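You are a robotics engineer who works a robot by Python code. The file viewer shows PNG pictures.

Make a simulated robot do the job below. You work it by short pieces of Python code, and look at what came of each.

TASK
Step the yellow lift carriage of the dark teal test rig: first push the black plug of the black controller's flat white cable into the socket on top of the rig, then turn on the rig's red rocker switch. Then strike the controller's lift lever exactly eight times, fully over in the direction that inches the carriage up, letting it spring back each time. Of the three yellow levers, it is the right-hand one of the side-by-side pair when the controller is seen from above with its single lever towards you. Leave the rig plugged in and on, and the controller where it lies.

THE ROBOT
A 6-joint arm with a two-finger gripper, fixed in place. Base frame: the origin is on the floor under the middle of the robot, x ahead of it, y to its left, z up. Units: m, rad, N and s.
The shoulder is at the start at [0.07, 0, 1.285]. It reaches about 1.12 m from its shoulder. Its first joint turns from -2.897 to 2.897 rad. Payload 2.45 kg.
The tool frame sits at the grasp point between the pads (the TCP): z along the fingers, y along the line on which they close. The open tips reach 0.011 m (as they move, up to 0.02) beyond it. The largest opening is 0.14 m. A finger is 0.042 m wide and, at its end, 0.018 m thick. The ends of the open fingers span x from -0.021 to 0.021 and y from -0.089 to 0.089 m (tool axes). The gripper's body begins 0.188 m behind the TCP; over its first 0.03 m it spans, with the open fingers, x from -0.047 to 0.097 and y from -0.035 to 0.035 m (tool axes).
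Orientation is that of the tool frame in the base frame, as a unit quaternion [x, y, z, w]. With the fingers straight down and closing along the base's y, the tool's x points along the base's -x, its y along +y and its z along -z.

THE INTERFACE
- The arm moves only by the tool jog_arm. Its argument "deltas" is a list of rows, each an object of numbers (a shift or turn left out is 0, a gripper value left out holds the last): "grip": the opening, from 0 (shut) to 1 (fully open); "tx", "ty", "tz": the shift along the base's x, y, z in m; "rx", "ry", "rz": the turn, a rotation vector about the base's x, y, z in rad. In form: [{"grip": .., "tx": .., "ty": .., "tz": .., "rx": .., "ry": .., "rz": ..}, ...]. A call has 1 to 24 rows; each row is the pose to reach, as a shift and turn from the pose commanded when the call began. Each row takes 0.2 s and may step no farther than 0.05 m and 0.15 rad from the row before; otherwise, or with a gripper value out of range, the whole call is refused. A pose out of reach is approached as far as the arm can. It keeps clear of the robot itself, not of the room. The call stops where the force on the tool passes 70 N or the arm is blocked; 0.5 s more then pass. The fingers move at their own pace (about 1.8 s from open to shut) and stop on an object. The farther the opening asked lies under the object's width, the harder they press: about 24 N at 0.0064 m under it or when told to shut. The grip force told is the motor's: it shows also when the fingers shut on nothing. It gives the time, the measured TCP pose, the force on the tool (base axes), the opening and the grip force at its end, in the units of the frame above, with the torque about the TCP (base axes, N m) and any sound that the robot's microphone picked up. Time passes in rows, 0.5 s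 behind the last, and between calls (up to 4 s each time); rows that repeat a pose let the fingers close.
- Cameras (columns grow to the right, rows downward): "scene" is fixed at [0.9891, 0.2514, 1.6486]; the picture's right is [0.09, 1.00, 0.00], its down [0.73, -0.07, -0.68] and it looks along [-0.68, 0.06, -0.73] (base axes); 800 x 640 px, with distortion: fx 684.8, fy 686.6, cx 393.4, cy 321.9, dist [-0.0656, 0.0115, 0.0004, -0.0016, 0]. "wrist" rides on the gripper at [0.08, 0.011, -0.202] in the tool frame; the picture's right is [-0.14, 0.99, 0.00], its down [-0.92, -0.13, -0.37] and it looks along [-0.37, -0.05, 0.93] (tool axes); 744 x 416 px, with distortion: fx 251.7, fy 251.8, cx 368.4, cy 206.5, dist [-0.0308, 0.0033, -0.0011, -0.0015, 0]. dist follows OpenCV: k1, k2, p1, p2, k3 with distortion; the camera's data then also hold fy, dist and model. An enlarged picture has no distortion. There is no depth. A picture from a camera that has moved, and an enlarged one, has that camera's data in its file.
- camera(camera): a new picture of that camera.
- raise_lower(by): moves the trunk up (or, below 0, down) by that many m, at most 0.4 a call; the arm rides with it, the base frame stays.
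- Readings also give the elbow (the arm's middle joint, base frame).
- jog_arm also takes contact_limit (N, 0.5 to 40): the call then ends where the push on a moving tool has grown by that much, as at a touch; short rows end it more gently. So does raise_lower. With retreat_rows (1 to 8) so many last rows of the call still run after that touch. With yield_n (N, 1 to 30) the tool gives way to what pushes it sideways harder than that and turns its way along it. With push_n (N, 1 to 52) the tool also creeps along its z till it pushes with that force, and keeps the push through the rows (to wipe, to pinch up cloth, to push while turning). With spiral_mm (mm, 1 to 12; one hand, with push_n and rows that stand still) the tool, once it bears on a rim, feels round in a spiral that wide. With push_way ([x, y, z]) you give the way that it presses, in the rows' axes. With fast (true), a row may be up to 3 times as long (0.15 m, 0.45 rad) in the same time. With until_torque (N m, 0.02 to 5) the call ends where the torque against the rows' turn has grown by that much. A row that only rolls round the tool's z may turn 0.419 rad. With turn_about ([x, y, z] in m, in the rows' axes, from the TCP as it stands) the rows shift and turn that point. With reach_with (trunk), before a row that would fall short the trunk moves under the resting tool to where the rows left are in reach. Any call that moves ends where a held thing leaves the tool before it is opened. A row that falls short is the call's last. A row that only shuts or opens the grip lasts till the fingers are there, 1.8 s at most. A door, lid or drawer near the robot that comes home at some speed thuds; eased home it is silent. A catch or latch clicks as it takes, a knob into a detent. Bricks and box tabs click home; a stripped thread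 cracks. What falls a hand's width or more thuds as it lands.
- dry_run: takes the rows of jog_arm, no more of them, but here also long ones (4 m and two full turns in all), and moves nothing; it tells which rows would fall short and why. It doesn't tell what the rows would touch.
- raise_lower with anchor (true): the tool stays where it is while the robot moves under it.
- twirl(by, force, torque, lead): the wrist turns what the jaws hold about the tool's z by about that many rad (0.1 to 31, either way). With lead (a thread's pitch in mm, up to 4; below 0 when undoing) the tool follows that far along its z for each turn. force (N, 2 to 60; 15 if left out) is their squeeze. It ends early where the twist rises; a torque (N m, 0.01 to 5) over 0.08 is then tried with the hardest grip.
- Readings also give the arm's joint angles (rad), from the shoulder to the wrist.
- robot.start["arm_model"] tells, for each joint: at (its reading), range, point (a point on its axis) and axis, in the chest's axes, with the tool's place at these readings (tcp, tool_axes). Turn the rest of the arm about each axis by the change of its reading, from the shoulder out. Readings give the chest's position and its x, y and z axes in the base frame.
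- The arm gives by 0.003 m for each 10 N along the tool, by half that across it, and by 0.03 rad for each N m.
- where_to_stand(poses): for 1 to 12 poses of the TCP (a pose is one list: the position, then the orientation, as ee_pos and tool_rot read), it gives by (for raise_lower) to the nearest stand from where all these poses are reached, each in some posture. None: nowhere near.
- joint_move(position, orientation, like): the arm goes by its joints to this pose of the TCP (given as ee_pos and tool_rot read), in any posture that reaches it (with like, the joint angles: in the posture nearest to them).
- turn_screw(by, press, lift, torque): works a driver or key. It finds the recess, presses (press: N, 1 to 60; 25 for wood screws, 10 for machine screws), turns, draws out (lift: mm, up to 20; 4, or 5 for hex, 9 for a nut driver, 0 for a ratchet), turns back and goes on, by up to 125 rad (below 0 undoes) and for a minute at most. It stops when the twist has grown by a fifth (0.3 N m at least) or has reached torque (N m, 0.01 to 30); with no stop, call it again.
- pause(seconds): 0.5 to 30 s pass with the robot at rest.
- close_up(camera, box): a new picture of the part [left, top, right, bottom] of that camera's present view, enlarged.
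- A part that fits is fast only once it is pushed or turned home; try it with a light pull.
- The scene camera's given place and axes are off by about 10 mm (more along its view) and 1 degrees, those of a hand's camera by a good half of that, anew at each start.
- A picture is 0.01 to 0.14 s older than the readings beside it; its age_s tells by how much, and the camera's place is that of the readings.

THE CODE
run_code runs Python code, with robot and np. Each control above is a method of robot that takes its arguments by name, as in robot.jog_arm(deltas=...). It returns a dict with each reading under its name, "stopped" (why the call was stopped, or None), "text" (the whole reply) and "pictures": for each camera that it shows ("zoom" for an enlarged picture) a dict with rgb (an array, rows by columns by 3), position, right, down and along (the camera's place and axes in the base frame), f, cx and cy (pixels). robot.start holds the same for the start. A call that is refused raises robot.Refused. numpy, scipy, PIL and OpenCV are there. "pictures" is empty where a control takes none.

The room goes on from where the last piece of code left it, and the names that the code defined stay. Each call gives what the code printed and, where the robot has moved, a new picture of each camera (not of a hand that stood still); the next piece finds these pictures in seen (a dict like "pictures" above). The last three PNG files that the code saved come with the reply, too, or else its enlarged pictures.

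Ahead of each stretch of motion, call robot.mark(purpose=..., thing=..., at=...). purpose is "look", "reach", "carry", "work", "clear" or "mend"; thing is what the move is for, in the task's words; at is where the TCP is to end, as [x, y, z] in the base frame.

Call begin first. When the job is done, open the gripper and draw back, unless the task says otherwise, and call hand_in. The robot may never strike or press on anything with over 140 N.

Request:
begin()

```text
The code runs in /workdir/runs/start0.
time_s: 0.0
ee_pos: [0.6472, 0.0215, 1.157]
tool_rot: [0.0, 1.0, 0.0, 0.0]
ft_force: [0.7, -0.2, 0.2]
ft_torque: [0.0, 0.0, -0.01]
gripper_width: 0.1399
finger_force: 0.1
joint angles: [-0.04, 0.478, 0.0, 1.621, 0.0, 1.042, 0.04]
elbow: [0.2958, 0.0106, 1.6376]
trunk travel left (down, up): [-0.095, 0.135]
chest position: [0.0406, 0.0002, 1.2849]
chest axes: [[1.0, 0.0, 0.0], [0.0, 1.0, 0.0], [0.0, 0.0, 1.0]]
at 0 s; pictures: scene, wrist
```

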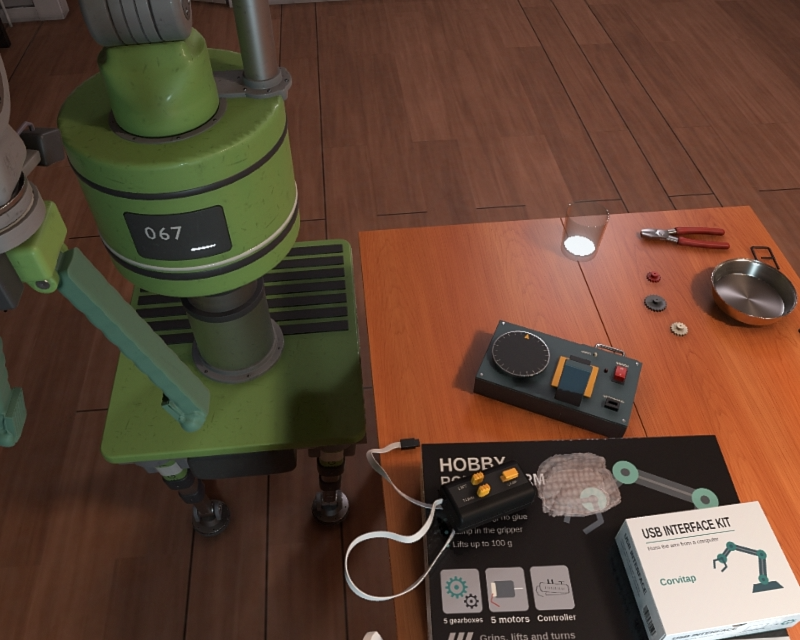

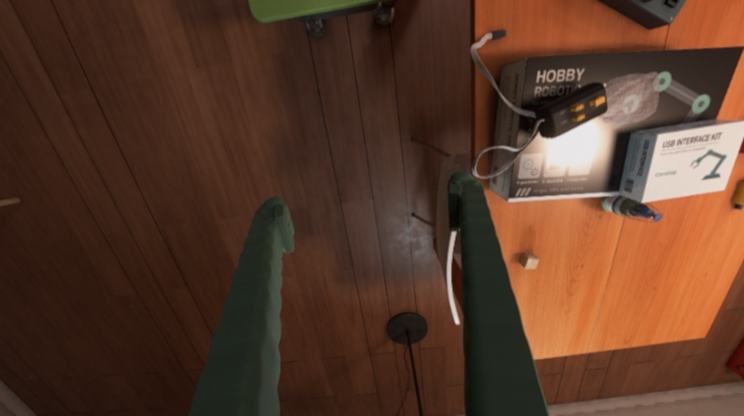

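```python
import numpy as np, cv2
from PIL import Image
print(robot.start.keys())
print(robot.start['arm_model'])
for k,v in robot.start['pictures'].items():
    print(k,{a:(b if a!='rgb' else b.shape) for a,b in v.items()})
def cu(cam,box,name):
    r=robot.close_up(camera=cam,box=box)
    p=r['pictures']['zoom']
    Image.fromarray(p['rgb']).save(name)
    print(name,{a:(b if a!='rgb' else b.shape) for a,b in p.items()})
    return p
z_rig=cu('scene',[465,300,655,452],'rig.png')
z_ctl=cu('scene',[425,440,550,540],'ctl.png')
z_plug=cu('scene',[355,410,455,490],'plug.png')
```

```text
dict_keys(['stopped', 'text', 'time_s', 'ee_pos', 'tool_rot', 'ft_force', 'ft_torque', 'gripper_width', 'finger_force', 'joint angles', 'elbow', 'trunk travel left (down, up)', 'chest position', 'chest axes', 'pictures', 'arm_model'])
{'at': [-0.03962, 0.47857, 0.0, 1.62159, 0.0, 1.04144, 0.03962], 'range': [[-2.86234, 2.86234], [-1.46608, 2.05949], [0.0, 0.0], [0.03491, 2.56563], [-2.86234, 2.86234], [-2.00713, 2.00713], [-3.00197, 3.00197]], 'point': [[0.03, 0.0, -0.175], [0.03, 0.0, 0.0], [0.0874, 0.0023, 0.1108], [0.257, 0.009, 0.3508], [0.3832, 0.014, 0.3233], [0.6084, 0.0229, 0.1915], [0.6084, 0.0229, 0.1215]], 'axis': [[0.0, 0.0, -1.0], [-0.0396, 0.9992, 0.0], [0.0, 0.0, 0.0], [-0.0396, 0.9992, 0.0], [0.8624, 0.0342, -0.505], [-0.0396, 0.9992, -0.0001], [0.0, -0.0001, -1.0]], 'slides': [False, False, False, False, False, False, False], 'tcp': [0.6084, 0.0229, -0.1285], 'tool_axes': [[-1.0, 0.0, 0.0], [0.0, 1.0, -0.0001], [0.0, -0.0001, -1.0]]}
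scene {'position': array([0.9891, 0.2514, 1.6486]), 'right': array([0.0894, 0.996 , 0.    ]), 'down': array([ 0.7262, -0.0652, -0.6844]), 'along': array([-0.6817,  0.0612, -0.7291]), 'f': 684.8, 'cx': 393.4, 'cy': 321.9, 'fy': 686.6, 'dist': array([-0.0656,  0.0115,  0.0004, -0.0016,  0.    ]), 'model': 'radial', 'age_s': 0.077, 'rgb': (640, 800, 3)}
wrist {'position': array([0.5667, 0.0336, 1.3581]), 'right': array([ 0.1366,  0.9906, -0.0016]), 'down': array([ 0.9208, -0.1264,  0.3692]), 'along': array([ 0.3656, -0.0519, -0.9294]), 'f': 251.7, 'cx': 368.4, 'cy': 206.5, 'fy': 251.8, 'dist': array([-0.0308,  0.0033, -0.0011, -0.0015,  0.    ]), 'model': 'radial', 'age_s': 0.094, 'rgb': (416, 744, 3)}
rig.png {'position': array([0.9891, 0.2514, 1.6486]), 'right': array([0.0894, 0.996 , 0.    ]), 'down': array([ 0.7262, -0.0652, -0.6844]), 'along': array([-0.6817,  0.0612, -0.7291]), 'f': 2831.2, 'cx': -296.5, 'cy': 94.0, 'age_s': 0.077, 'rgb': (640, 800, 3)}
ctl.png {'position': array([0.9891, 0.2514, 1.6486]), 'right': array([0.0894, 0.996 , 0.    ]), 'down': array([ 0.7262, -0.0652, -0.6844]), 'along': array([-0.6817,  0.0612, -0.7291]), 'f': 4308.3, 'cx': -198.3, 'cy': -742.8, 'age_s': 0.077, 'rgb': (640, 800, 3)}
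plug.png {'position': array([0.9891, 0.2514, 1.6486]), 'right': array([0.0894, 0.996 , 0.    ]), 'down': array([ 0.7262, -0.0652, -0.6844]), 'along': array([-0.6817,  0.0612, -0.7291]), 'f': 5446.9, 'cx': 306.5, 'cy': -699.6, 'age_s': 0.077, 'rgb': (640, 800, 3)}
at 0 s; pictures: rig.png, ctl.png, plug.png
```

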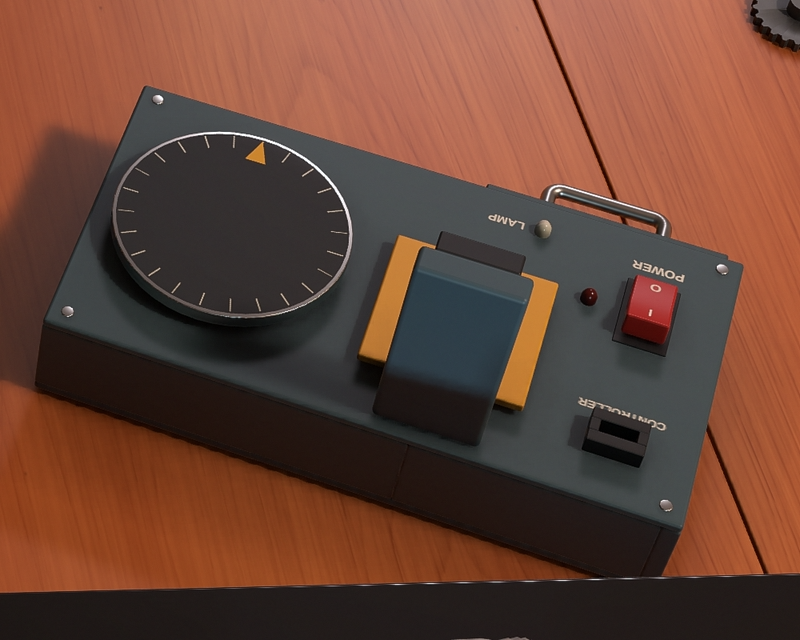

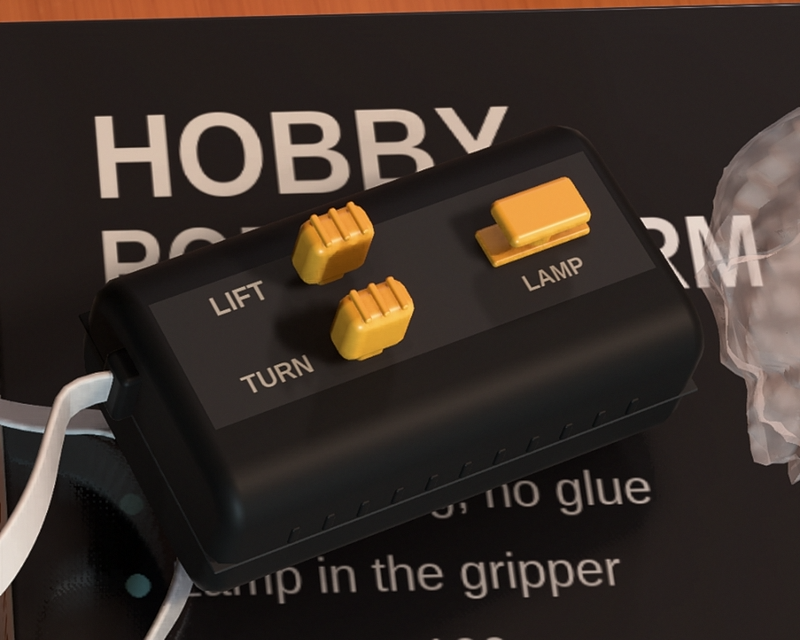

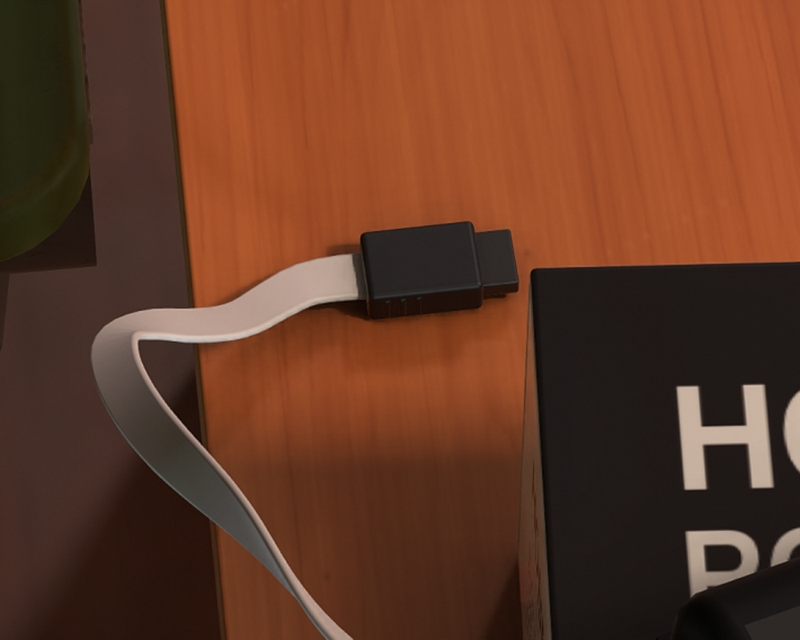

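```python
w_plug=cu('wrist',[450,10,574,80],'wplug.png')
w_ctl=cu('wrist',[510,70,634,150],'wctl.png')
w_rig=cu('wrist',[590,0,714,70],'wrig.png')
```

```text
wplug.png {'position': array([0.5667, 0.0336, 1.3581]), 'right': array([ 0.1366,  0.9906, -0.0016]), 'down': array([ 0.9208, -0.1264,  0.3692]), 'along': array([ 0.3656, -0.0519, -0.9294]), 'f': 1383.7, 'cx': -443.6, 'cy': 1118.9, 'age_s': 0.094, 'rgb': (417, 744, 3)}
wctl.png {'position': array([0.5667, 0.0336, 1.3581]), 'right': array([ 0.1366,  0.9906, -0.0016]), 'down': array([ 0.9208, -0.1264,  0.3692]), 'along': array([ 0.3656, -0.0519, -0.9294]), 'f': 1237.5, 'cx': -663.6, 'cy': 697.6, 'age_s': 0.094, 'rgb': (417, 744, 3)}
wrig.png {'position': array([0.5667, 0.0336, 1.3581]), 'right': array([ 0.1366,  0.9906, -0.0016]), 'down': array([ 0.9208, -0.1264,  0.3692]), 'along': array([ 0.3656, -0.0519, -0.9294]), 'f': 1326.3, 'cx': -1209.0, 'cy': 1158.1, 'age_s': 0.094, 'rgb': (417, 744, 3)}
at 0 s; pictures: wplug.png, wctl.png, wrig.png
```

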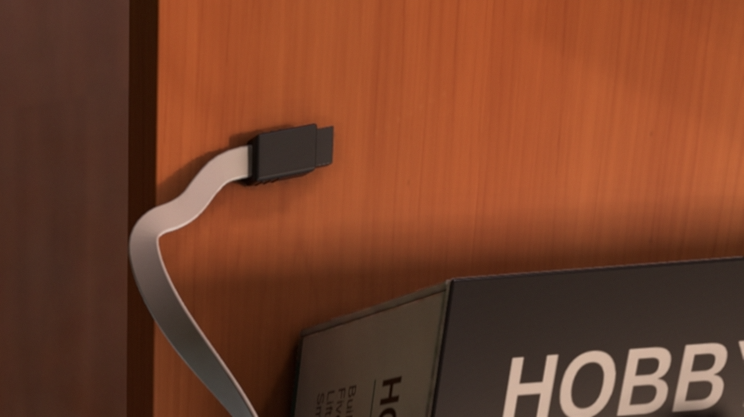

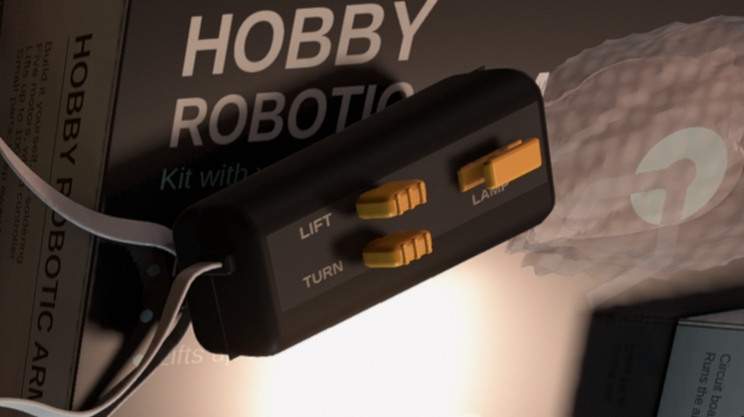

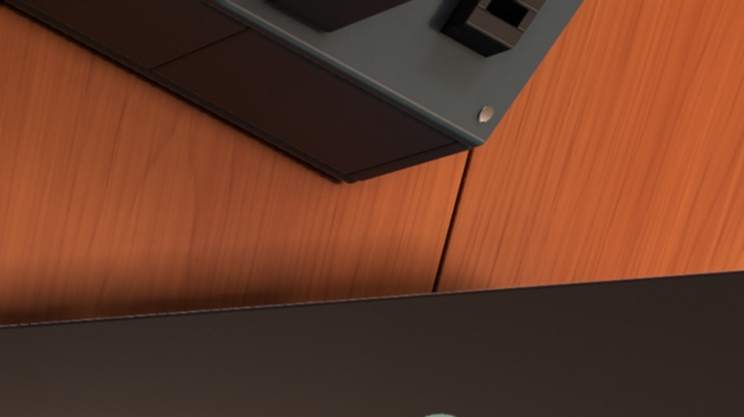

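```python
from scipy.spatial.transform import Rotation as Rot
np.set_printoptions(precision=4,suppress=True,linewidth=150)
def ray(p,u,v):
    if 'dist' in p:
        K=np.array([[p['f'],0,p['cx']],[0,p.get('fy',p['f']),p['cy']],[0,0,1]])
        xy=cv2.undistortPoints(np.array([[[u,v]]],float),K,np.array(p['dist'],float))[0,0]
    else:
        xy=np.array([(u-p['cx'])/p['f'],(v-p['cy'])/p['f']])
    d=np.array(p['along'])+xy[0]*np.array(p['right'])+xy[1]*np.array(p['down'])
    return np.array(p['position'],float),d/np.linalg.norm(d)
def tri(*obs):
    A=np.zeros((3,3));b=np.zeros(3);rs=[]
    for p,u,v in obs:
        o,d=ray(p,u,v);M=np.eye(3)-np.outer(d,d);A+=M;b+=M@o;rs.append((o,M))
    X=np.linalg.solve(A,b)
    return X,[float(np.linalg.norm(M@(X-o))) for o,M in rs]
def onz(p,u,v,z):
    o,d=ray(p,u,v);return o+d*(z-o[2])/d[2]
def proj(p,X):
    X=np.atleast_2d(X)-p['position']
    x=X@p['right']/(X@p['along']);y=X@p['down']/(X@p['along'])
    if 'dist' in p:
        k1,k2,p1,p2,k3=p['dist'];r2=x*x+y*y;g=1+k1*r2+k2*r2**2+k3*r2**3
        x,y=x*g+2*p1*x*y+p2*(r2+2*x*x),y*g+p1*(r2+2*y*y)+2*p2*x*y
    return np.stack([p['f']*x+p['cx'],p.get('fy',p['f'])*y+p['cy']],-1)
S0=robot.start['pictures']['scene'];W0=robot.start['pictures']['wrist']
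pts={
'plug tip far top':((z_plug,512,230),(w_plug,333,126)),
'plug tip near top':((z_plug,518,281),(w_plug,332,161)),
'plug body far front':((z_plug,471,223),(w_plug,316,124)),
'plug body near front':((z_plug,479,288),(w_plug,316,166)),
'plug body far back':((z_plug,364,234),(w_plug,259,135)),
'plug body near back':((z_plug,369,299),(w_plug,258,177)),
'box corner':((z_plug,533,269),(w_plug,449,280)),
'rig screw':((z_rig,666,505),(w_rig,486,114)),
'rig corner':((z_rig,682,530),(w_rig,481,146)),
'LIFT L':((z_ctl,219,315),(w_ctl,304,239)),
'TURN N':((z_ctl,313,372),(w_ctl,343,271)),
'panel corner':((z_ctl,218,429),(w_ctl,282,311)),
'panel corner2':((z_ctl,583,152),(w_ctl,536,101)),
'lift top':((z_ctl,338,222),(w_ctl,408,196)),
'turn top':((z_ctl,379,296),(w_ctl,414,246)),
'lamp top':((z_ctl,541,206),(w_ctl,517,160)),
}
for k,o in pts.items():
    print(k,*tri(*o))
```

```text
plug tip far top [0.4537 0.3249 0.807 ] [0.01871544143406143, 0.01871544143406153]
plug tip near top [0.4641 0.3249 0.807 ] [0.018330536990429316, 0.01833053699042938]
plug body far front [0.4531 0.3176 0.8097] [0.01842633755299627, 0.018426337552996233]
plug body near front [0.4656 0.318  0.8089] [0.017658720676964567, 0.017658720676964553]
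plug body far back [0.4542 0.2979 0.8112] [0.018175771543764388, 0.01817577154376427]
plug body near back [0.4666 0.298  0.8103] [0.0174764037510703, 0.017476403751070135]
box corner [0.5135 0.3201 0.8881] [0.017280482281161302, 0.017280482281161233]
rig screw [0.474  0.6182 0.8361] [0.020045924924088635, 0.02004592492408846]
rig corner [0.4828 0.6215 0.834 ] [0.019827617017216054, 0.019827617017215884]
LIFT L [0.6101 0.3517 0.9384] [0.01552985467993526, 0.01552985467993524]
TURN N [0.6221 0.3671 0.9366] [0.015594224930647608, 0.015594224930647691]
panel corner [0.6321 0.3479 0.9383] [0.015433066300229916, 0.015433066300229873]
panel corner2 [0.5782 0.4277 0.9277] [0.016706616083739387, 0.01670661608373942]
lift top [0.6    0.3746 0.949 ] [0.015963730066830602, 0.015963730066830786]
turn top [0.6154 0.3793 0.9489] [0.015987028199535108, 0.015987028199534965]
lamp top [0.5947 0.4149 0.9389] [0.016067007361455846, 0.016067007361455807]
at 0 s; pictures: none, as the robot has not moved
```

```python
z_f=cu('scene',[0,190,325,450],'f.png')
z_f2=cu('scene',[130,350,250,446],'f2.png')
w_f=cu('wrist',[230,140,520,302],'wf.png')
```

```text
f.png {'position': array([0.9891, 0.2514, 1.6486]), 'right': array([0.0894, 0.996 , 0.    ]), 'down': array([ 0.7262, -0.0652, -0.6844]), 'along': array([-0.6817,  0.0612, -0.7291]), 'f': 1643.5, 'cx': 964.1, 'cy': 324.9, 'age_s': 0.077, 'rgb': (640, 800, 3)}
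f2.png {'position': array([0.9891, 0.2514, 1.6486]), 'right': array([0.0894, 0.996 , 0.    ]), 'down': array([ 0.7262, -0.0652, -0.6844]), 'along': array([-0.6817,  0.0612, -0.7291]), 'f': 4479.1, 'cx': 1739.5, 'cy': -180.8, 'age_s': 0.077, 'rgb': (640, 800, 3)}
wf.png {'position': array([0.5667, 0.0336, 1.3581]), 'right': array([ 0.1366,  0.9906, -0.0016]), 'down': array([ 0.9208, -0.1264,  0.3692]), 'along': array([ 0.3656, -0.0519, -0.9294]), 'f': 635.8, 'cx': 353.4, 'cy': 170.3, 'age_s': 0.094, 'rgb': (417, 744, 3)}
at 0 s; pictures: f.png, f2.png, wf.png
```

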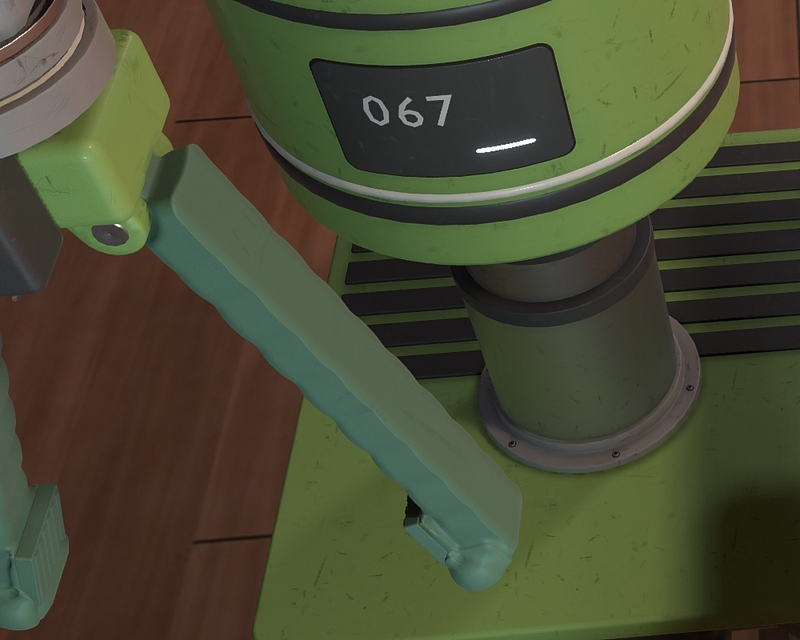

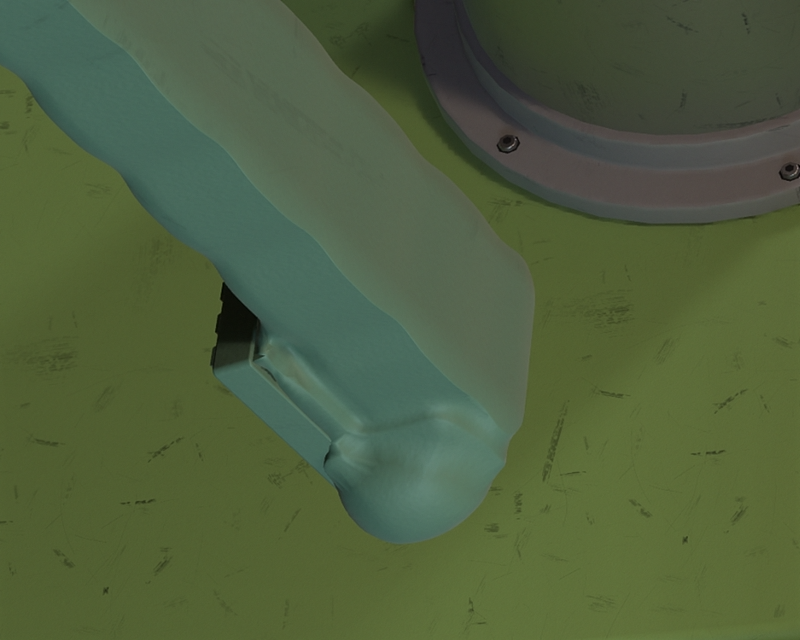

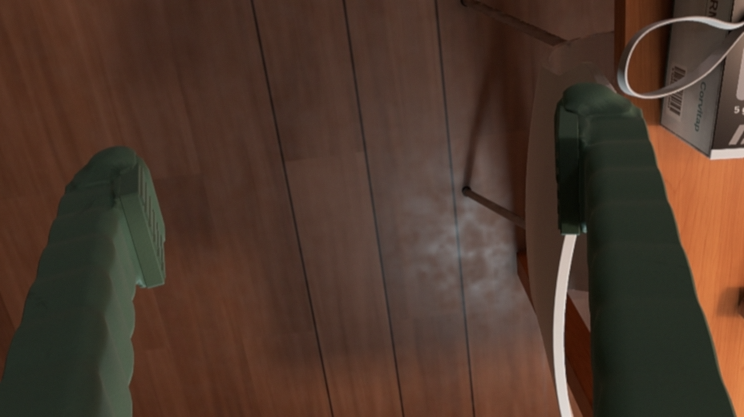

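```python
def bright(p,name,g=0.55):
    Image.fromarray((255*(p['rgb']/255.)**g).astype(np.uint8)).save(name)
z_f3=cu('scene',[0,375,100,455],'f3.png');bright(z_f3,'f3.png')
w_f1=cu('wrist',[215,190,339,260],'wf1.png');bright(w_f1,'wf1.png')
w_f2=cu('wrist',[405,165,529,235],'wf2.png');bright(w_f2,'wf2.png')
```

```text
f3.png {'position': array([0.9891, 0.2514, 1.6486]), 'right': array([0.0894, 0.996 , 0.    ]), 'down': array([ 0.7262, -0.0652, -0.6844]), 'along': array([-0.6817,  0.0612, -0.7291]), 'f': 5211.1, 'cx': 3055.6, 'cy': -399.5, 'age_s': 0.077, 'rgb': (640, 800, 3)}
wf1.png {'position': array([0.5667, 0.0336, 1.3581]), 'right': array([ 0.1366,  0.9906, -0.0016]), 'down': array([ 0.9208, -0.1264,  0.3692]), 'along': array([ 0.3656, -0.0519, -0.9294]), 'f': 1482.5, 'cx': 914.7, 'cy': 97.6, 'age_s': 0.094, 'rgb': (417, 744, 3)}
wf2.png {'position': array([0.5667, 0.0336, 1.3581]), 'right': array([ 0.1366,  0.9906, -0.0016]), 'down': array([ 0.9208, -0.1264,  0.3692]), 'along': array([ 0.3656, -0.0519, -0.9294]), 'f': 1478.8, 'cx': -215.1, 'cy': 246.4, 'age_s': 0.094, 'rgb': (417, 744, 3)}
at 0 s; pictures: f3.png, wf1.png, wf2.png
```

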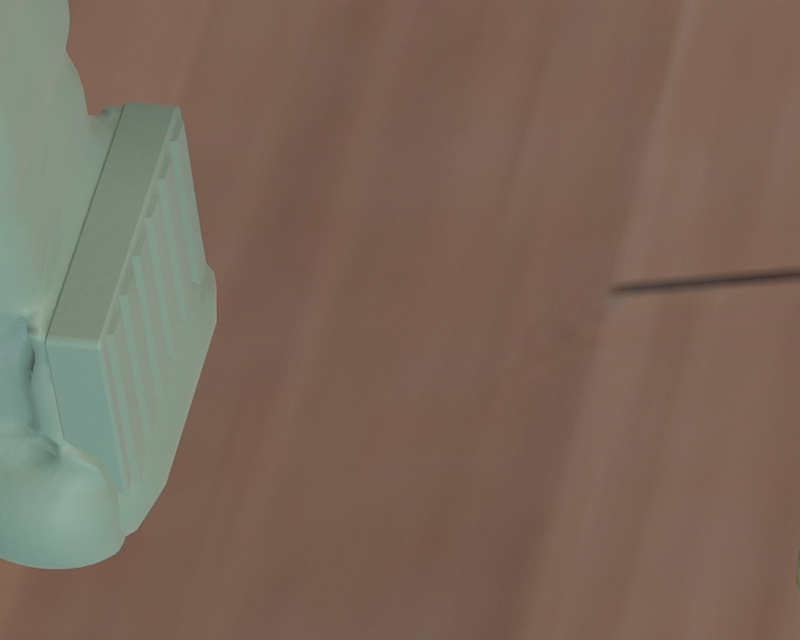

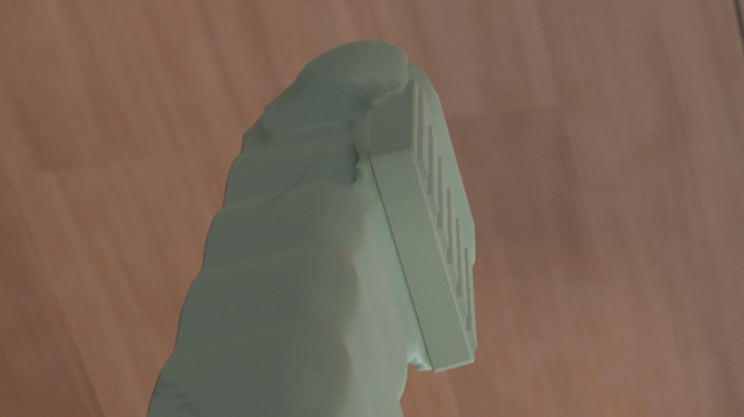

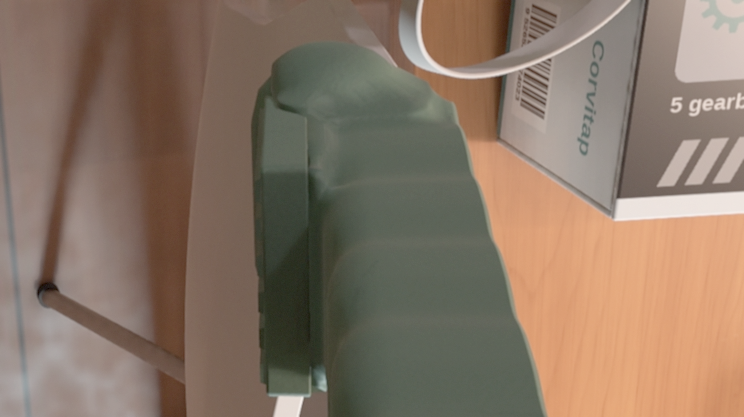

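```python
from scipy.optimize import least_squares
def camR(p):
    R=np.stack([p['right'],p['down'],p['along']],1)
    U,_,V=np.linalg.svd(R);return U@V
def is_scene(p): return np.allclose(p['position'],S0['position'],atol=1e-3)
CAL=np.zeros(12)
def cor(p,cal=None):
    cal=CAL if cal is None else cal
    d=cal[:6] if is_scene(p) else cal[6:12]
    R=camR(p);q={k:v for k,v in p.items()}
    q['position']=np.array(p['position'])+R@d[:3]
    R2=R@Rot.from_rotvec(d[3:]).as_matrix()
    q['right'],q['down'],q['along']=R2.T
    return q
T0=(np.array(robot.start['ee_pos']),Rot.from_quat(robot.start['tool_rot']))
print(T0[0],robot.start['tool_rot'])
# pad corners: (sx,sy,which) in tool frame
pad=[(z_f3,100,343,-1,-1,0),(z_f3,178,107,1,-1,0),(z_f3,48,340,-1,-1,1),(z_f3,125,103,1,-1,1),
(w_f1,411,150,1,-1,0),(w_f1,371,155,1,-1,1),(w_f1,473,362,-1,-1,0),(w_f1,434,371,-1,-1,1),
(z_f2,213,371,-1,1,0),(z_f2,251,362,-1,1,1),
(w_f2,264,173,1,1,0),(w_f2,308,174,1,1,1),(w_f2,268,395,-1,1,0),(w_f2,311,394,-1,1,1)]
names=list(pts)
def res(v):
    cal=v[:12];w,y0,z0,y1,z1=v[12:17];P=v[17:].reshape(-1,3);r=[]
    r+=list(cal/np.array([.007,.007,.012,.012,.012,.012,.004,.004,.006,.007,.007,.007]))
    for p,u,vv,sx,sy,k in pad:
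        X=T0[0]+T0[1].apply([sx*w,sy*(y1 if k else y0),z1 if k else z0])
        r+=list((proj(cor(p,cal),X)[0]-[u,vv])/p['f']/(0.001 if is_scene(p) else 0.0015))
    for n,X in zip(names,P):
        for p,u,vv in pts[n]:
            r+=list((proj(cor(p,cal),X)[0]-[u,vv])/p['f']/(0.0006 if is_scene(p) else 0.0015))
    i=[names.index(n) for n in ['LIFT L','TURN N','panel corner','panel corner2']]
    r+=list((P[i,2]-P[i,2].mean())/0.003)
    r.append((y0-0.068)/0.003)
    return np.array(r)
v0=np.r_[np.zeros(12),.017,.068,-.02,.073,-.02,np.concatenate([tri(*pts[n])[0] for n in names])]
s=least_squares(res,v0,x_scale=0.01)
print(s.cost,s.x[:6],s.x[6:12],s.x[12:17])
for n,X in zip(names,s.x[17:].reshape(-1,3)):print(n,X)
print(np.sqrt(np.diag(np.linalg.inv(s.jac.T@s.jac)))[:20])
print(res(s.x).round(1))
```

```text
[0.6472 0.0215 1.157 ] [0.0, 1.0, 0.0, 0.0]
17.819373248217648 [-0.0005  0.0084 -0.0097 -0.0243 -0.007   0.0095] [-0.0006  0.0003 -0.0024  0.0043  0.001   0.0005] [ 0.0155  0.062  -0.0305  0.067  -0.0316]
plug tip far top [0.4555 0.3284 0.7706]
plug tip near top [0.4663 0.3284 0.7707]
plug body far front [0.4546 0.3208 0.7733]
plug body near front [0.4678 0.3213 0.7727]
plug body far back [0.4553 0.3006 0.7738]
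plug body near back [0.4684 0.3007 0.7731]
box corner [0.5183 0.323  0.8589]
rig screw [0.4805 0.6266 0.8105]
rig corner [0.4895 0.63   0.8084]
LIFT L [0.6191 0.3553 0.9145]
TURN N [0.6317 0.371  0.9132]
panel corner [0.6419 0.3514 0.9143]
panel corner2 [0.5867 0.4322 0.9055]
lift top [0.6087 0.3784 0.9265]
turn top [0.6247 0.3832 0.9265]
lamp top [0.6035 0.4195 0.9168]
[0.0049 0.0044 0.0086 0.0059 0.0062 0.003  0.0008 0.0025 0.0045 0.0053 0.0038 0.0015 0.0003 0.0011 0.0059 0.0012 0.0059 0.005  0.0072 0.0156]
[-0.1  1.2 -0.8 -2.  -0.6  0.8 -0.2  0.1 -0.4  0.6  0.1  0.1 -0.3 -0.4  0.1 -0.3 -0.5 -0.2  0.6 -0.   0.6  0.1  0.   1.8 -0.4 -0.8 -0.2 -0.8  0.
  0.5 -0.   0.5  0.1 -0.1  0.  -1.6  0.4  0.6 -0.4  0.8 -0.4  0.6  0.5 -0.4 -0.1  0.1  0.1 -0.1 -0.2  0.3  0.2 -0.2  0.5 -0.7 -0.6  0.5 -0.1  0.2
  0.2 -0.1  0.5 -0.6 -0.6  0.5 -0.5  0.7  0.6 -0.5 -0.1  0.3  0.1 -0.2  0.1 -0.1 -0.1  0.1  0.3 -0.2 -0.4  0.1  0.3 -0.2 -0.3  0.1  0.1  0.1 -0.2
 -0.1 -0.3 -0.3  0.4  0.4 -0.1  0.2  0.1 -0.1 -0.3  0.4  0.3 -0.3  0.4 -0.6 -0.4  0.4  0.9  0.4  0.8 -2.1 -2. ]
at 0 s; pictures: none, as the robot has not moved
```

```python
def segs(p,minlen=40):
    g=cv2.cvtColor(p['rgb'],cv2.COLOR_RGB2GRAY)
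    g=(255*(g/255.)**0.6).astype(np.uint8)
    L=cv2.createLineSegmentDetector(0).detect(g)[0].reshape(-1,4)
    return L[np.hypot(L[:,0]-L[:,2],L[:,1]-L[:,3])>minlen]
def drawsegs(p,L,name,sc=2):
    im=cv2.resize(p['rgb'],None,fx=sc,fy=sc,interpolation=cv2.INTER_CUBIC)
    for i,l in enumerate(L):
        a=((l+.5)*sc).astype(int);cv2.line(im,tuple(a[:2]),tuple(a[2:]),(0,255,255),1)
        cv2.putText(im,str(i),(int((a[0]+a[2])//2)+(3 if a[1]<a[3] else -25),int((a[1]+a[3])//2)),0,0.45,(255,255,0),1)
    Image.fromarray(im).save(name)
LS=segs(S0,45);LW=segs(W0,40)
drawsegs(S0,LS,'ls.png');drawsegs(W0,LW,'lw.png')
print(len(LS),len(LW))
```

```text
116 52
at 0 s; pictures: ls.png, lw.png
```

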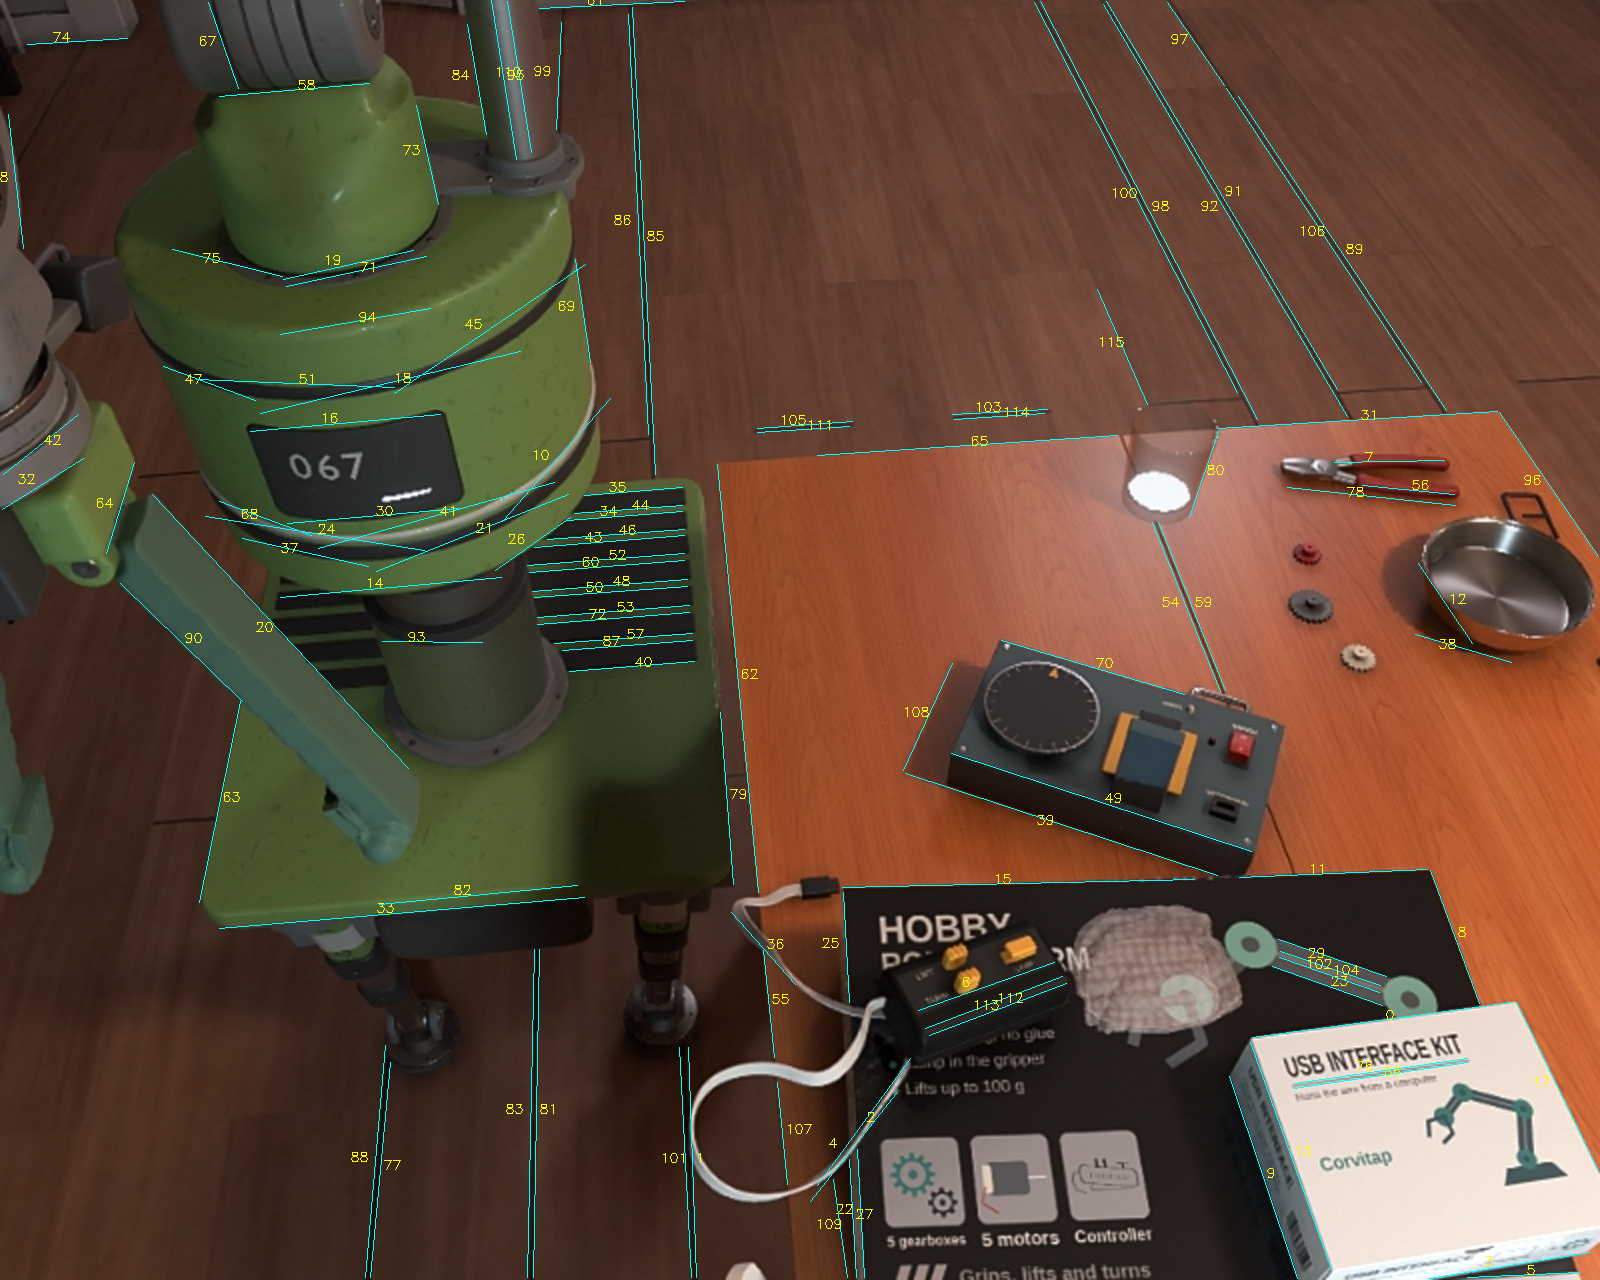

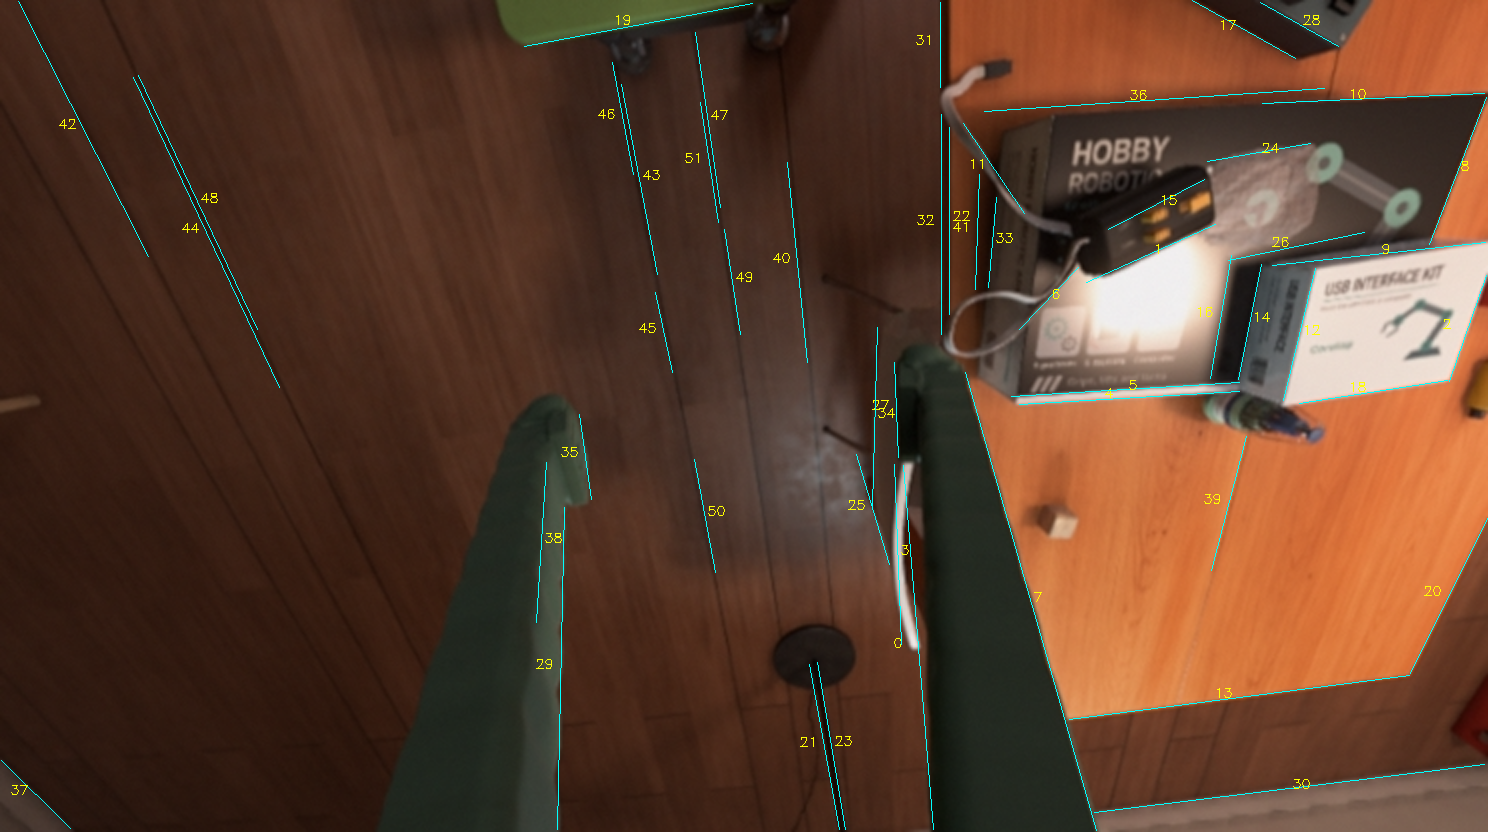

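```python
ex,ey,ez=np.eye(3)
lines=[(S0,LS[i],ex) for i in [85,86,100,98,91,92,106,89,54,59,62,96,88,77,83,81,101,63,79]]+[(S0,LS[i],ey) for i in [65,31,33,35,44,46,52,48,53,57,40]]
lines+=[(W0,LW[i],ex) for i in [42,44,48,43,47,40,32,22,39,20,50]]+[(W0,LW[i],ey) for i in [19,13,30]]+[(W0,LW[i],ez) for i in [21,23]]
def lineres(cal,lines):
    r=[]
    for p,l,e in lines:
        q=cor(p,cal);a=ray(q,*l[:2])[1];b=ray(q,*l[2:])[1]
        m=np.cross((a+b)/2,e);m/=np.linalg.norm(m)
        r.append((a-b)@m*p['f']/0.4)
    return r
def mid(l):return (l[:2]+l[2:])/2
def floorres(cal):
    s_=cor(S0,cal);w_=cor(W0,cal);r=[]
    for a,b in [([88,77],[46,43]),([83,81],[51,47])]:
        r.append((np.mean([onz(s_,*mid(LS[i]),0)[1] for i in a])-np.mean([onz(w_,*mid(LW[i]),0)[1] for i in b]))/0.002)
    return r
pts['usb c1']=((S0,626,519),(W0,657,133.5))
pts['box c2']=((S0,714.5,434.5),(W0,743,46.5))
pts['circle1']=((S0,624.5,472),(W0,662,80.5))
pts['circle2']=((S0,704.5,499),(W0,700.5,103))
names=list(pts)
def res2(v):return np.r_[res(v),lineres(v[:12],lines),floorres(v[:12])]
v0=np.r_[s.x[:17],np.concatenate([tri(*pts[n])[0] for n in names])]
s2=least_squares(res2,v0,x_scale=0.01,loss='soft_l1')
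print(s2.cost,s2.x[:6],s2.x[6:12],s2.x[12:17])
for n,X in zip(names,s2.x[17:].reshape(-1,3)):print(n,X)
print(np.sqrt(np.diag(np.linalg.inv(s2.jac.T@s2.jac)))[:20])
print(res2(s2.x).round(1))
CAL=s2.x[:12].copy()
```

```text
28.020334001168138 [-0.0049  0.0054 -0.01   -0.0311  0.0005  0.0113] [-0.0001  0.0002 -0.0009  0.0043 -0.0016  0.0019] [ 0.0155  0.0617 -0.03    0.0667 -0.0312]
plug tip far top [0.4551 0.3316 0.7613]
plug tip near top [0.4662 0.3316 0.7616]
plug body far front [0.4543 0.324  0.764 ]
plug body near front [0.4676 0.3244 0.7637]
plug body far back [0.4549 0.3036 0.7646]
plug body near back [0.4681 0.3035 0.764 ]
box corner [0.5189 0.3253 0.8524]
rig screw [0.4813 0.6328 0.8019]
rig corner [0.4905 0.6361 0.7998]
LIFT L [0.6205 0.3567 0.9099]
TURN N [0.6332 0.3725 0.9085]
panel corner [0.6435 0.3527 0.9099]
panel corner2 [0.588  0.4348 0.8999]
lift top [0.6101 0.3801 0.9218]
turn top [0.6261 0.3848 0.9219]
lamp top [0.6049 0.4216 0.9118]
usb c1 [0.676  0.5467 0.9028]
box c2 [0.5487 0.7285 0.8512]
circle1 [0.5893 0.5859 0.8531]
circle2 [0.6395 0.677  0.8524]
[0.0041 0.0035 0.008  0.0012 0.0014 0.001  0.0004 0.0021 0.0049 0.002  0.0017 0.0012 0.0003 0.0009 0.0052 0.001  0.0052 0.0025 0.0042 0.0082]
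[-0.7  0.8 -0.8 -2.6  0.   0.9 -0.   0.1 -0.1  0.6 -0.2  0.3  0.  -0.1 -0.1 -0.1 -0.2  0.   0.3  0.2  0.5  0.4 -0.1  2.1 -0.2 -0.6 -0.1 -0.5 -0.
  0.1 -0.1  0.1 -0.1 -0.4 -0.1 -1.9  0.4  0.4 -0.2  0.6 -0.3  0.5  0.4 -0.3 -0.   0.1  0.  -0.  -0.1  0.2  0.1 -0.1  0.5 -0.8 -0.7  0.6 -0.1  0.1
  0.1 -0.1  0.5 -0.7 -0.6  0.5 -0.5  0.7  0.6 -0.5  0.  -0.  -0.   0.   0.2 -0.4 -0.2  0.2  0.2 -0.1 -0.3  0.1  0.1 -0.1 -0.2  0.1  0.   0.1 -0.
 -0.1 -0.2 -0.1  0.3  0.2 -0.2  0.3  0.2 -0.2 -0.4  0.5  0.5 -0.4  0.3 -0.5 -0.3  0.3 -0.   0.   0.  -0.  -0.4  2.1  0.5 -0.6  0.5 -1.6 -0.8  0.7
  0.1 -0.1 -0.1  0.1  0.9  0.5  0.9 -2.4 -2.1 -0.1 -1.7 -1.  -1.2 -0.6 -0.5 -0.4 -0.8 -0.6 -0.  -1.3 -0.3 -0.3 -0.6 -0.5 -0.2 -0.2  0.3 -2.1 -0.1
 -0.1  0.3  0.4  0.1  0.4  0.5  0.  -0.4  0.4 -0.4  0.7  0.7  0.5 -0.2  0.  -0.2 -0.2  0.6  0.  -0.3 -0.7  2.2  0.5  0.3 -3.4 -0.5  0.1  0. ]
at 0 s; pictures: none, as the robot has not moved
```

```python
z_cab=cu('scene',[320,425,545,605],'cab.png');bright(z_cab,'cab.png',0.6)
w_cab=cu('wrist',[400,20,690,190],'wcab.png');bright(w_cab,'wcab.png',0.6)
z_sock=cu('scene',[570,355,650,419],'sock.png');bright(z_sock,'sock.png',0.6)
```

```text
cab.png {'position': array([0.9891, 0.2514, 1.6486]), 'right': array([0.0894, 0.996 , 0.    ]), 'down': array([ 0.7262, -0.0652, -0.6844]), 'along': array([-0.6817,  0.0612, -0.7291]), 'f': 2388.9, 'cx': 260.1, 'cy': -359.4, 'age_s': 0.077, 'rgb': (640, 800, 3)}
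wcab.png {'position': array([0.5667, 0.0336, 1.3581]), 'right': array([ 0.1366,  0.9906, -0.0016]), 'down': array([ 0.9208, -0.1264,  0.3692]), 'along': array([ 0.3656, -0.0519, -0.9294]), 'f': 580.5, 'cx': -59.6, 'cy': 454.9, 'age_s': 0.094, 'rgb': (417, 744, 3)}
sock.png {'position': array([0.9891, 0.2514, 1.6486]), 'right': array([0.0894, 0.996 , 0.    ]), 'down': array([ 0.7262, -0.0652, -0.6844]), 'along': array([-0.6817,  0.0612, -0.7291]), 'f': 6667.7, 'cx': -1729.3, 'cy': -318.2, 'age_s': 0.077, 'rgb': (640, 800, 3)}
at 0 s; pictures: cab.png, wcab.png, sock.png
```

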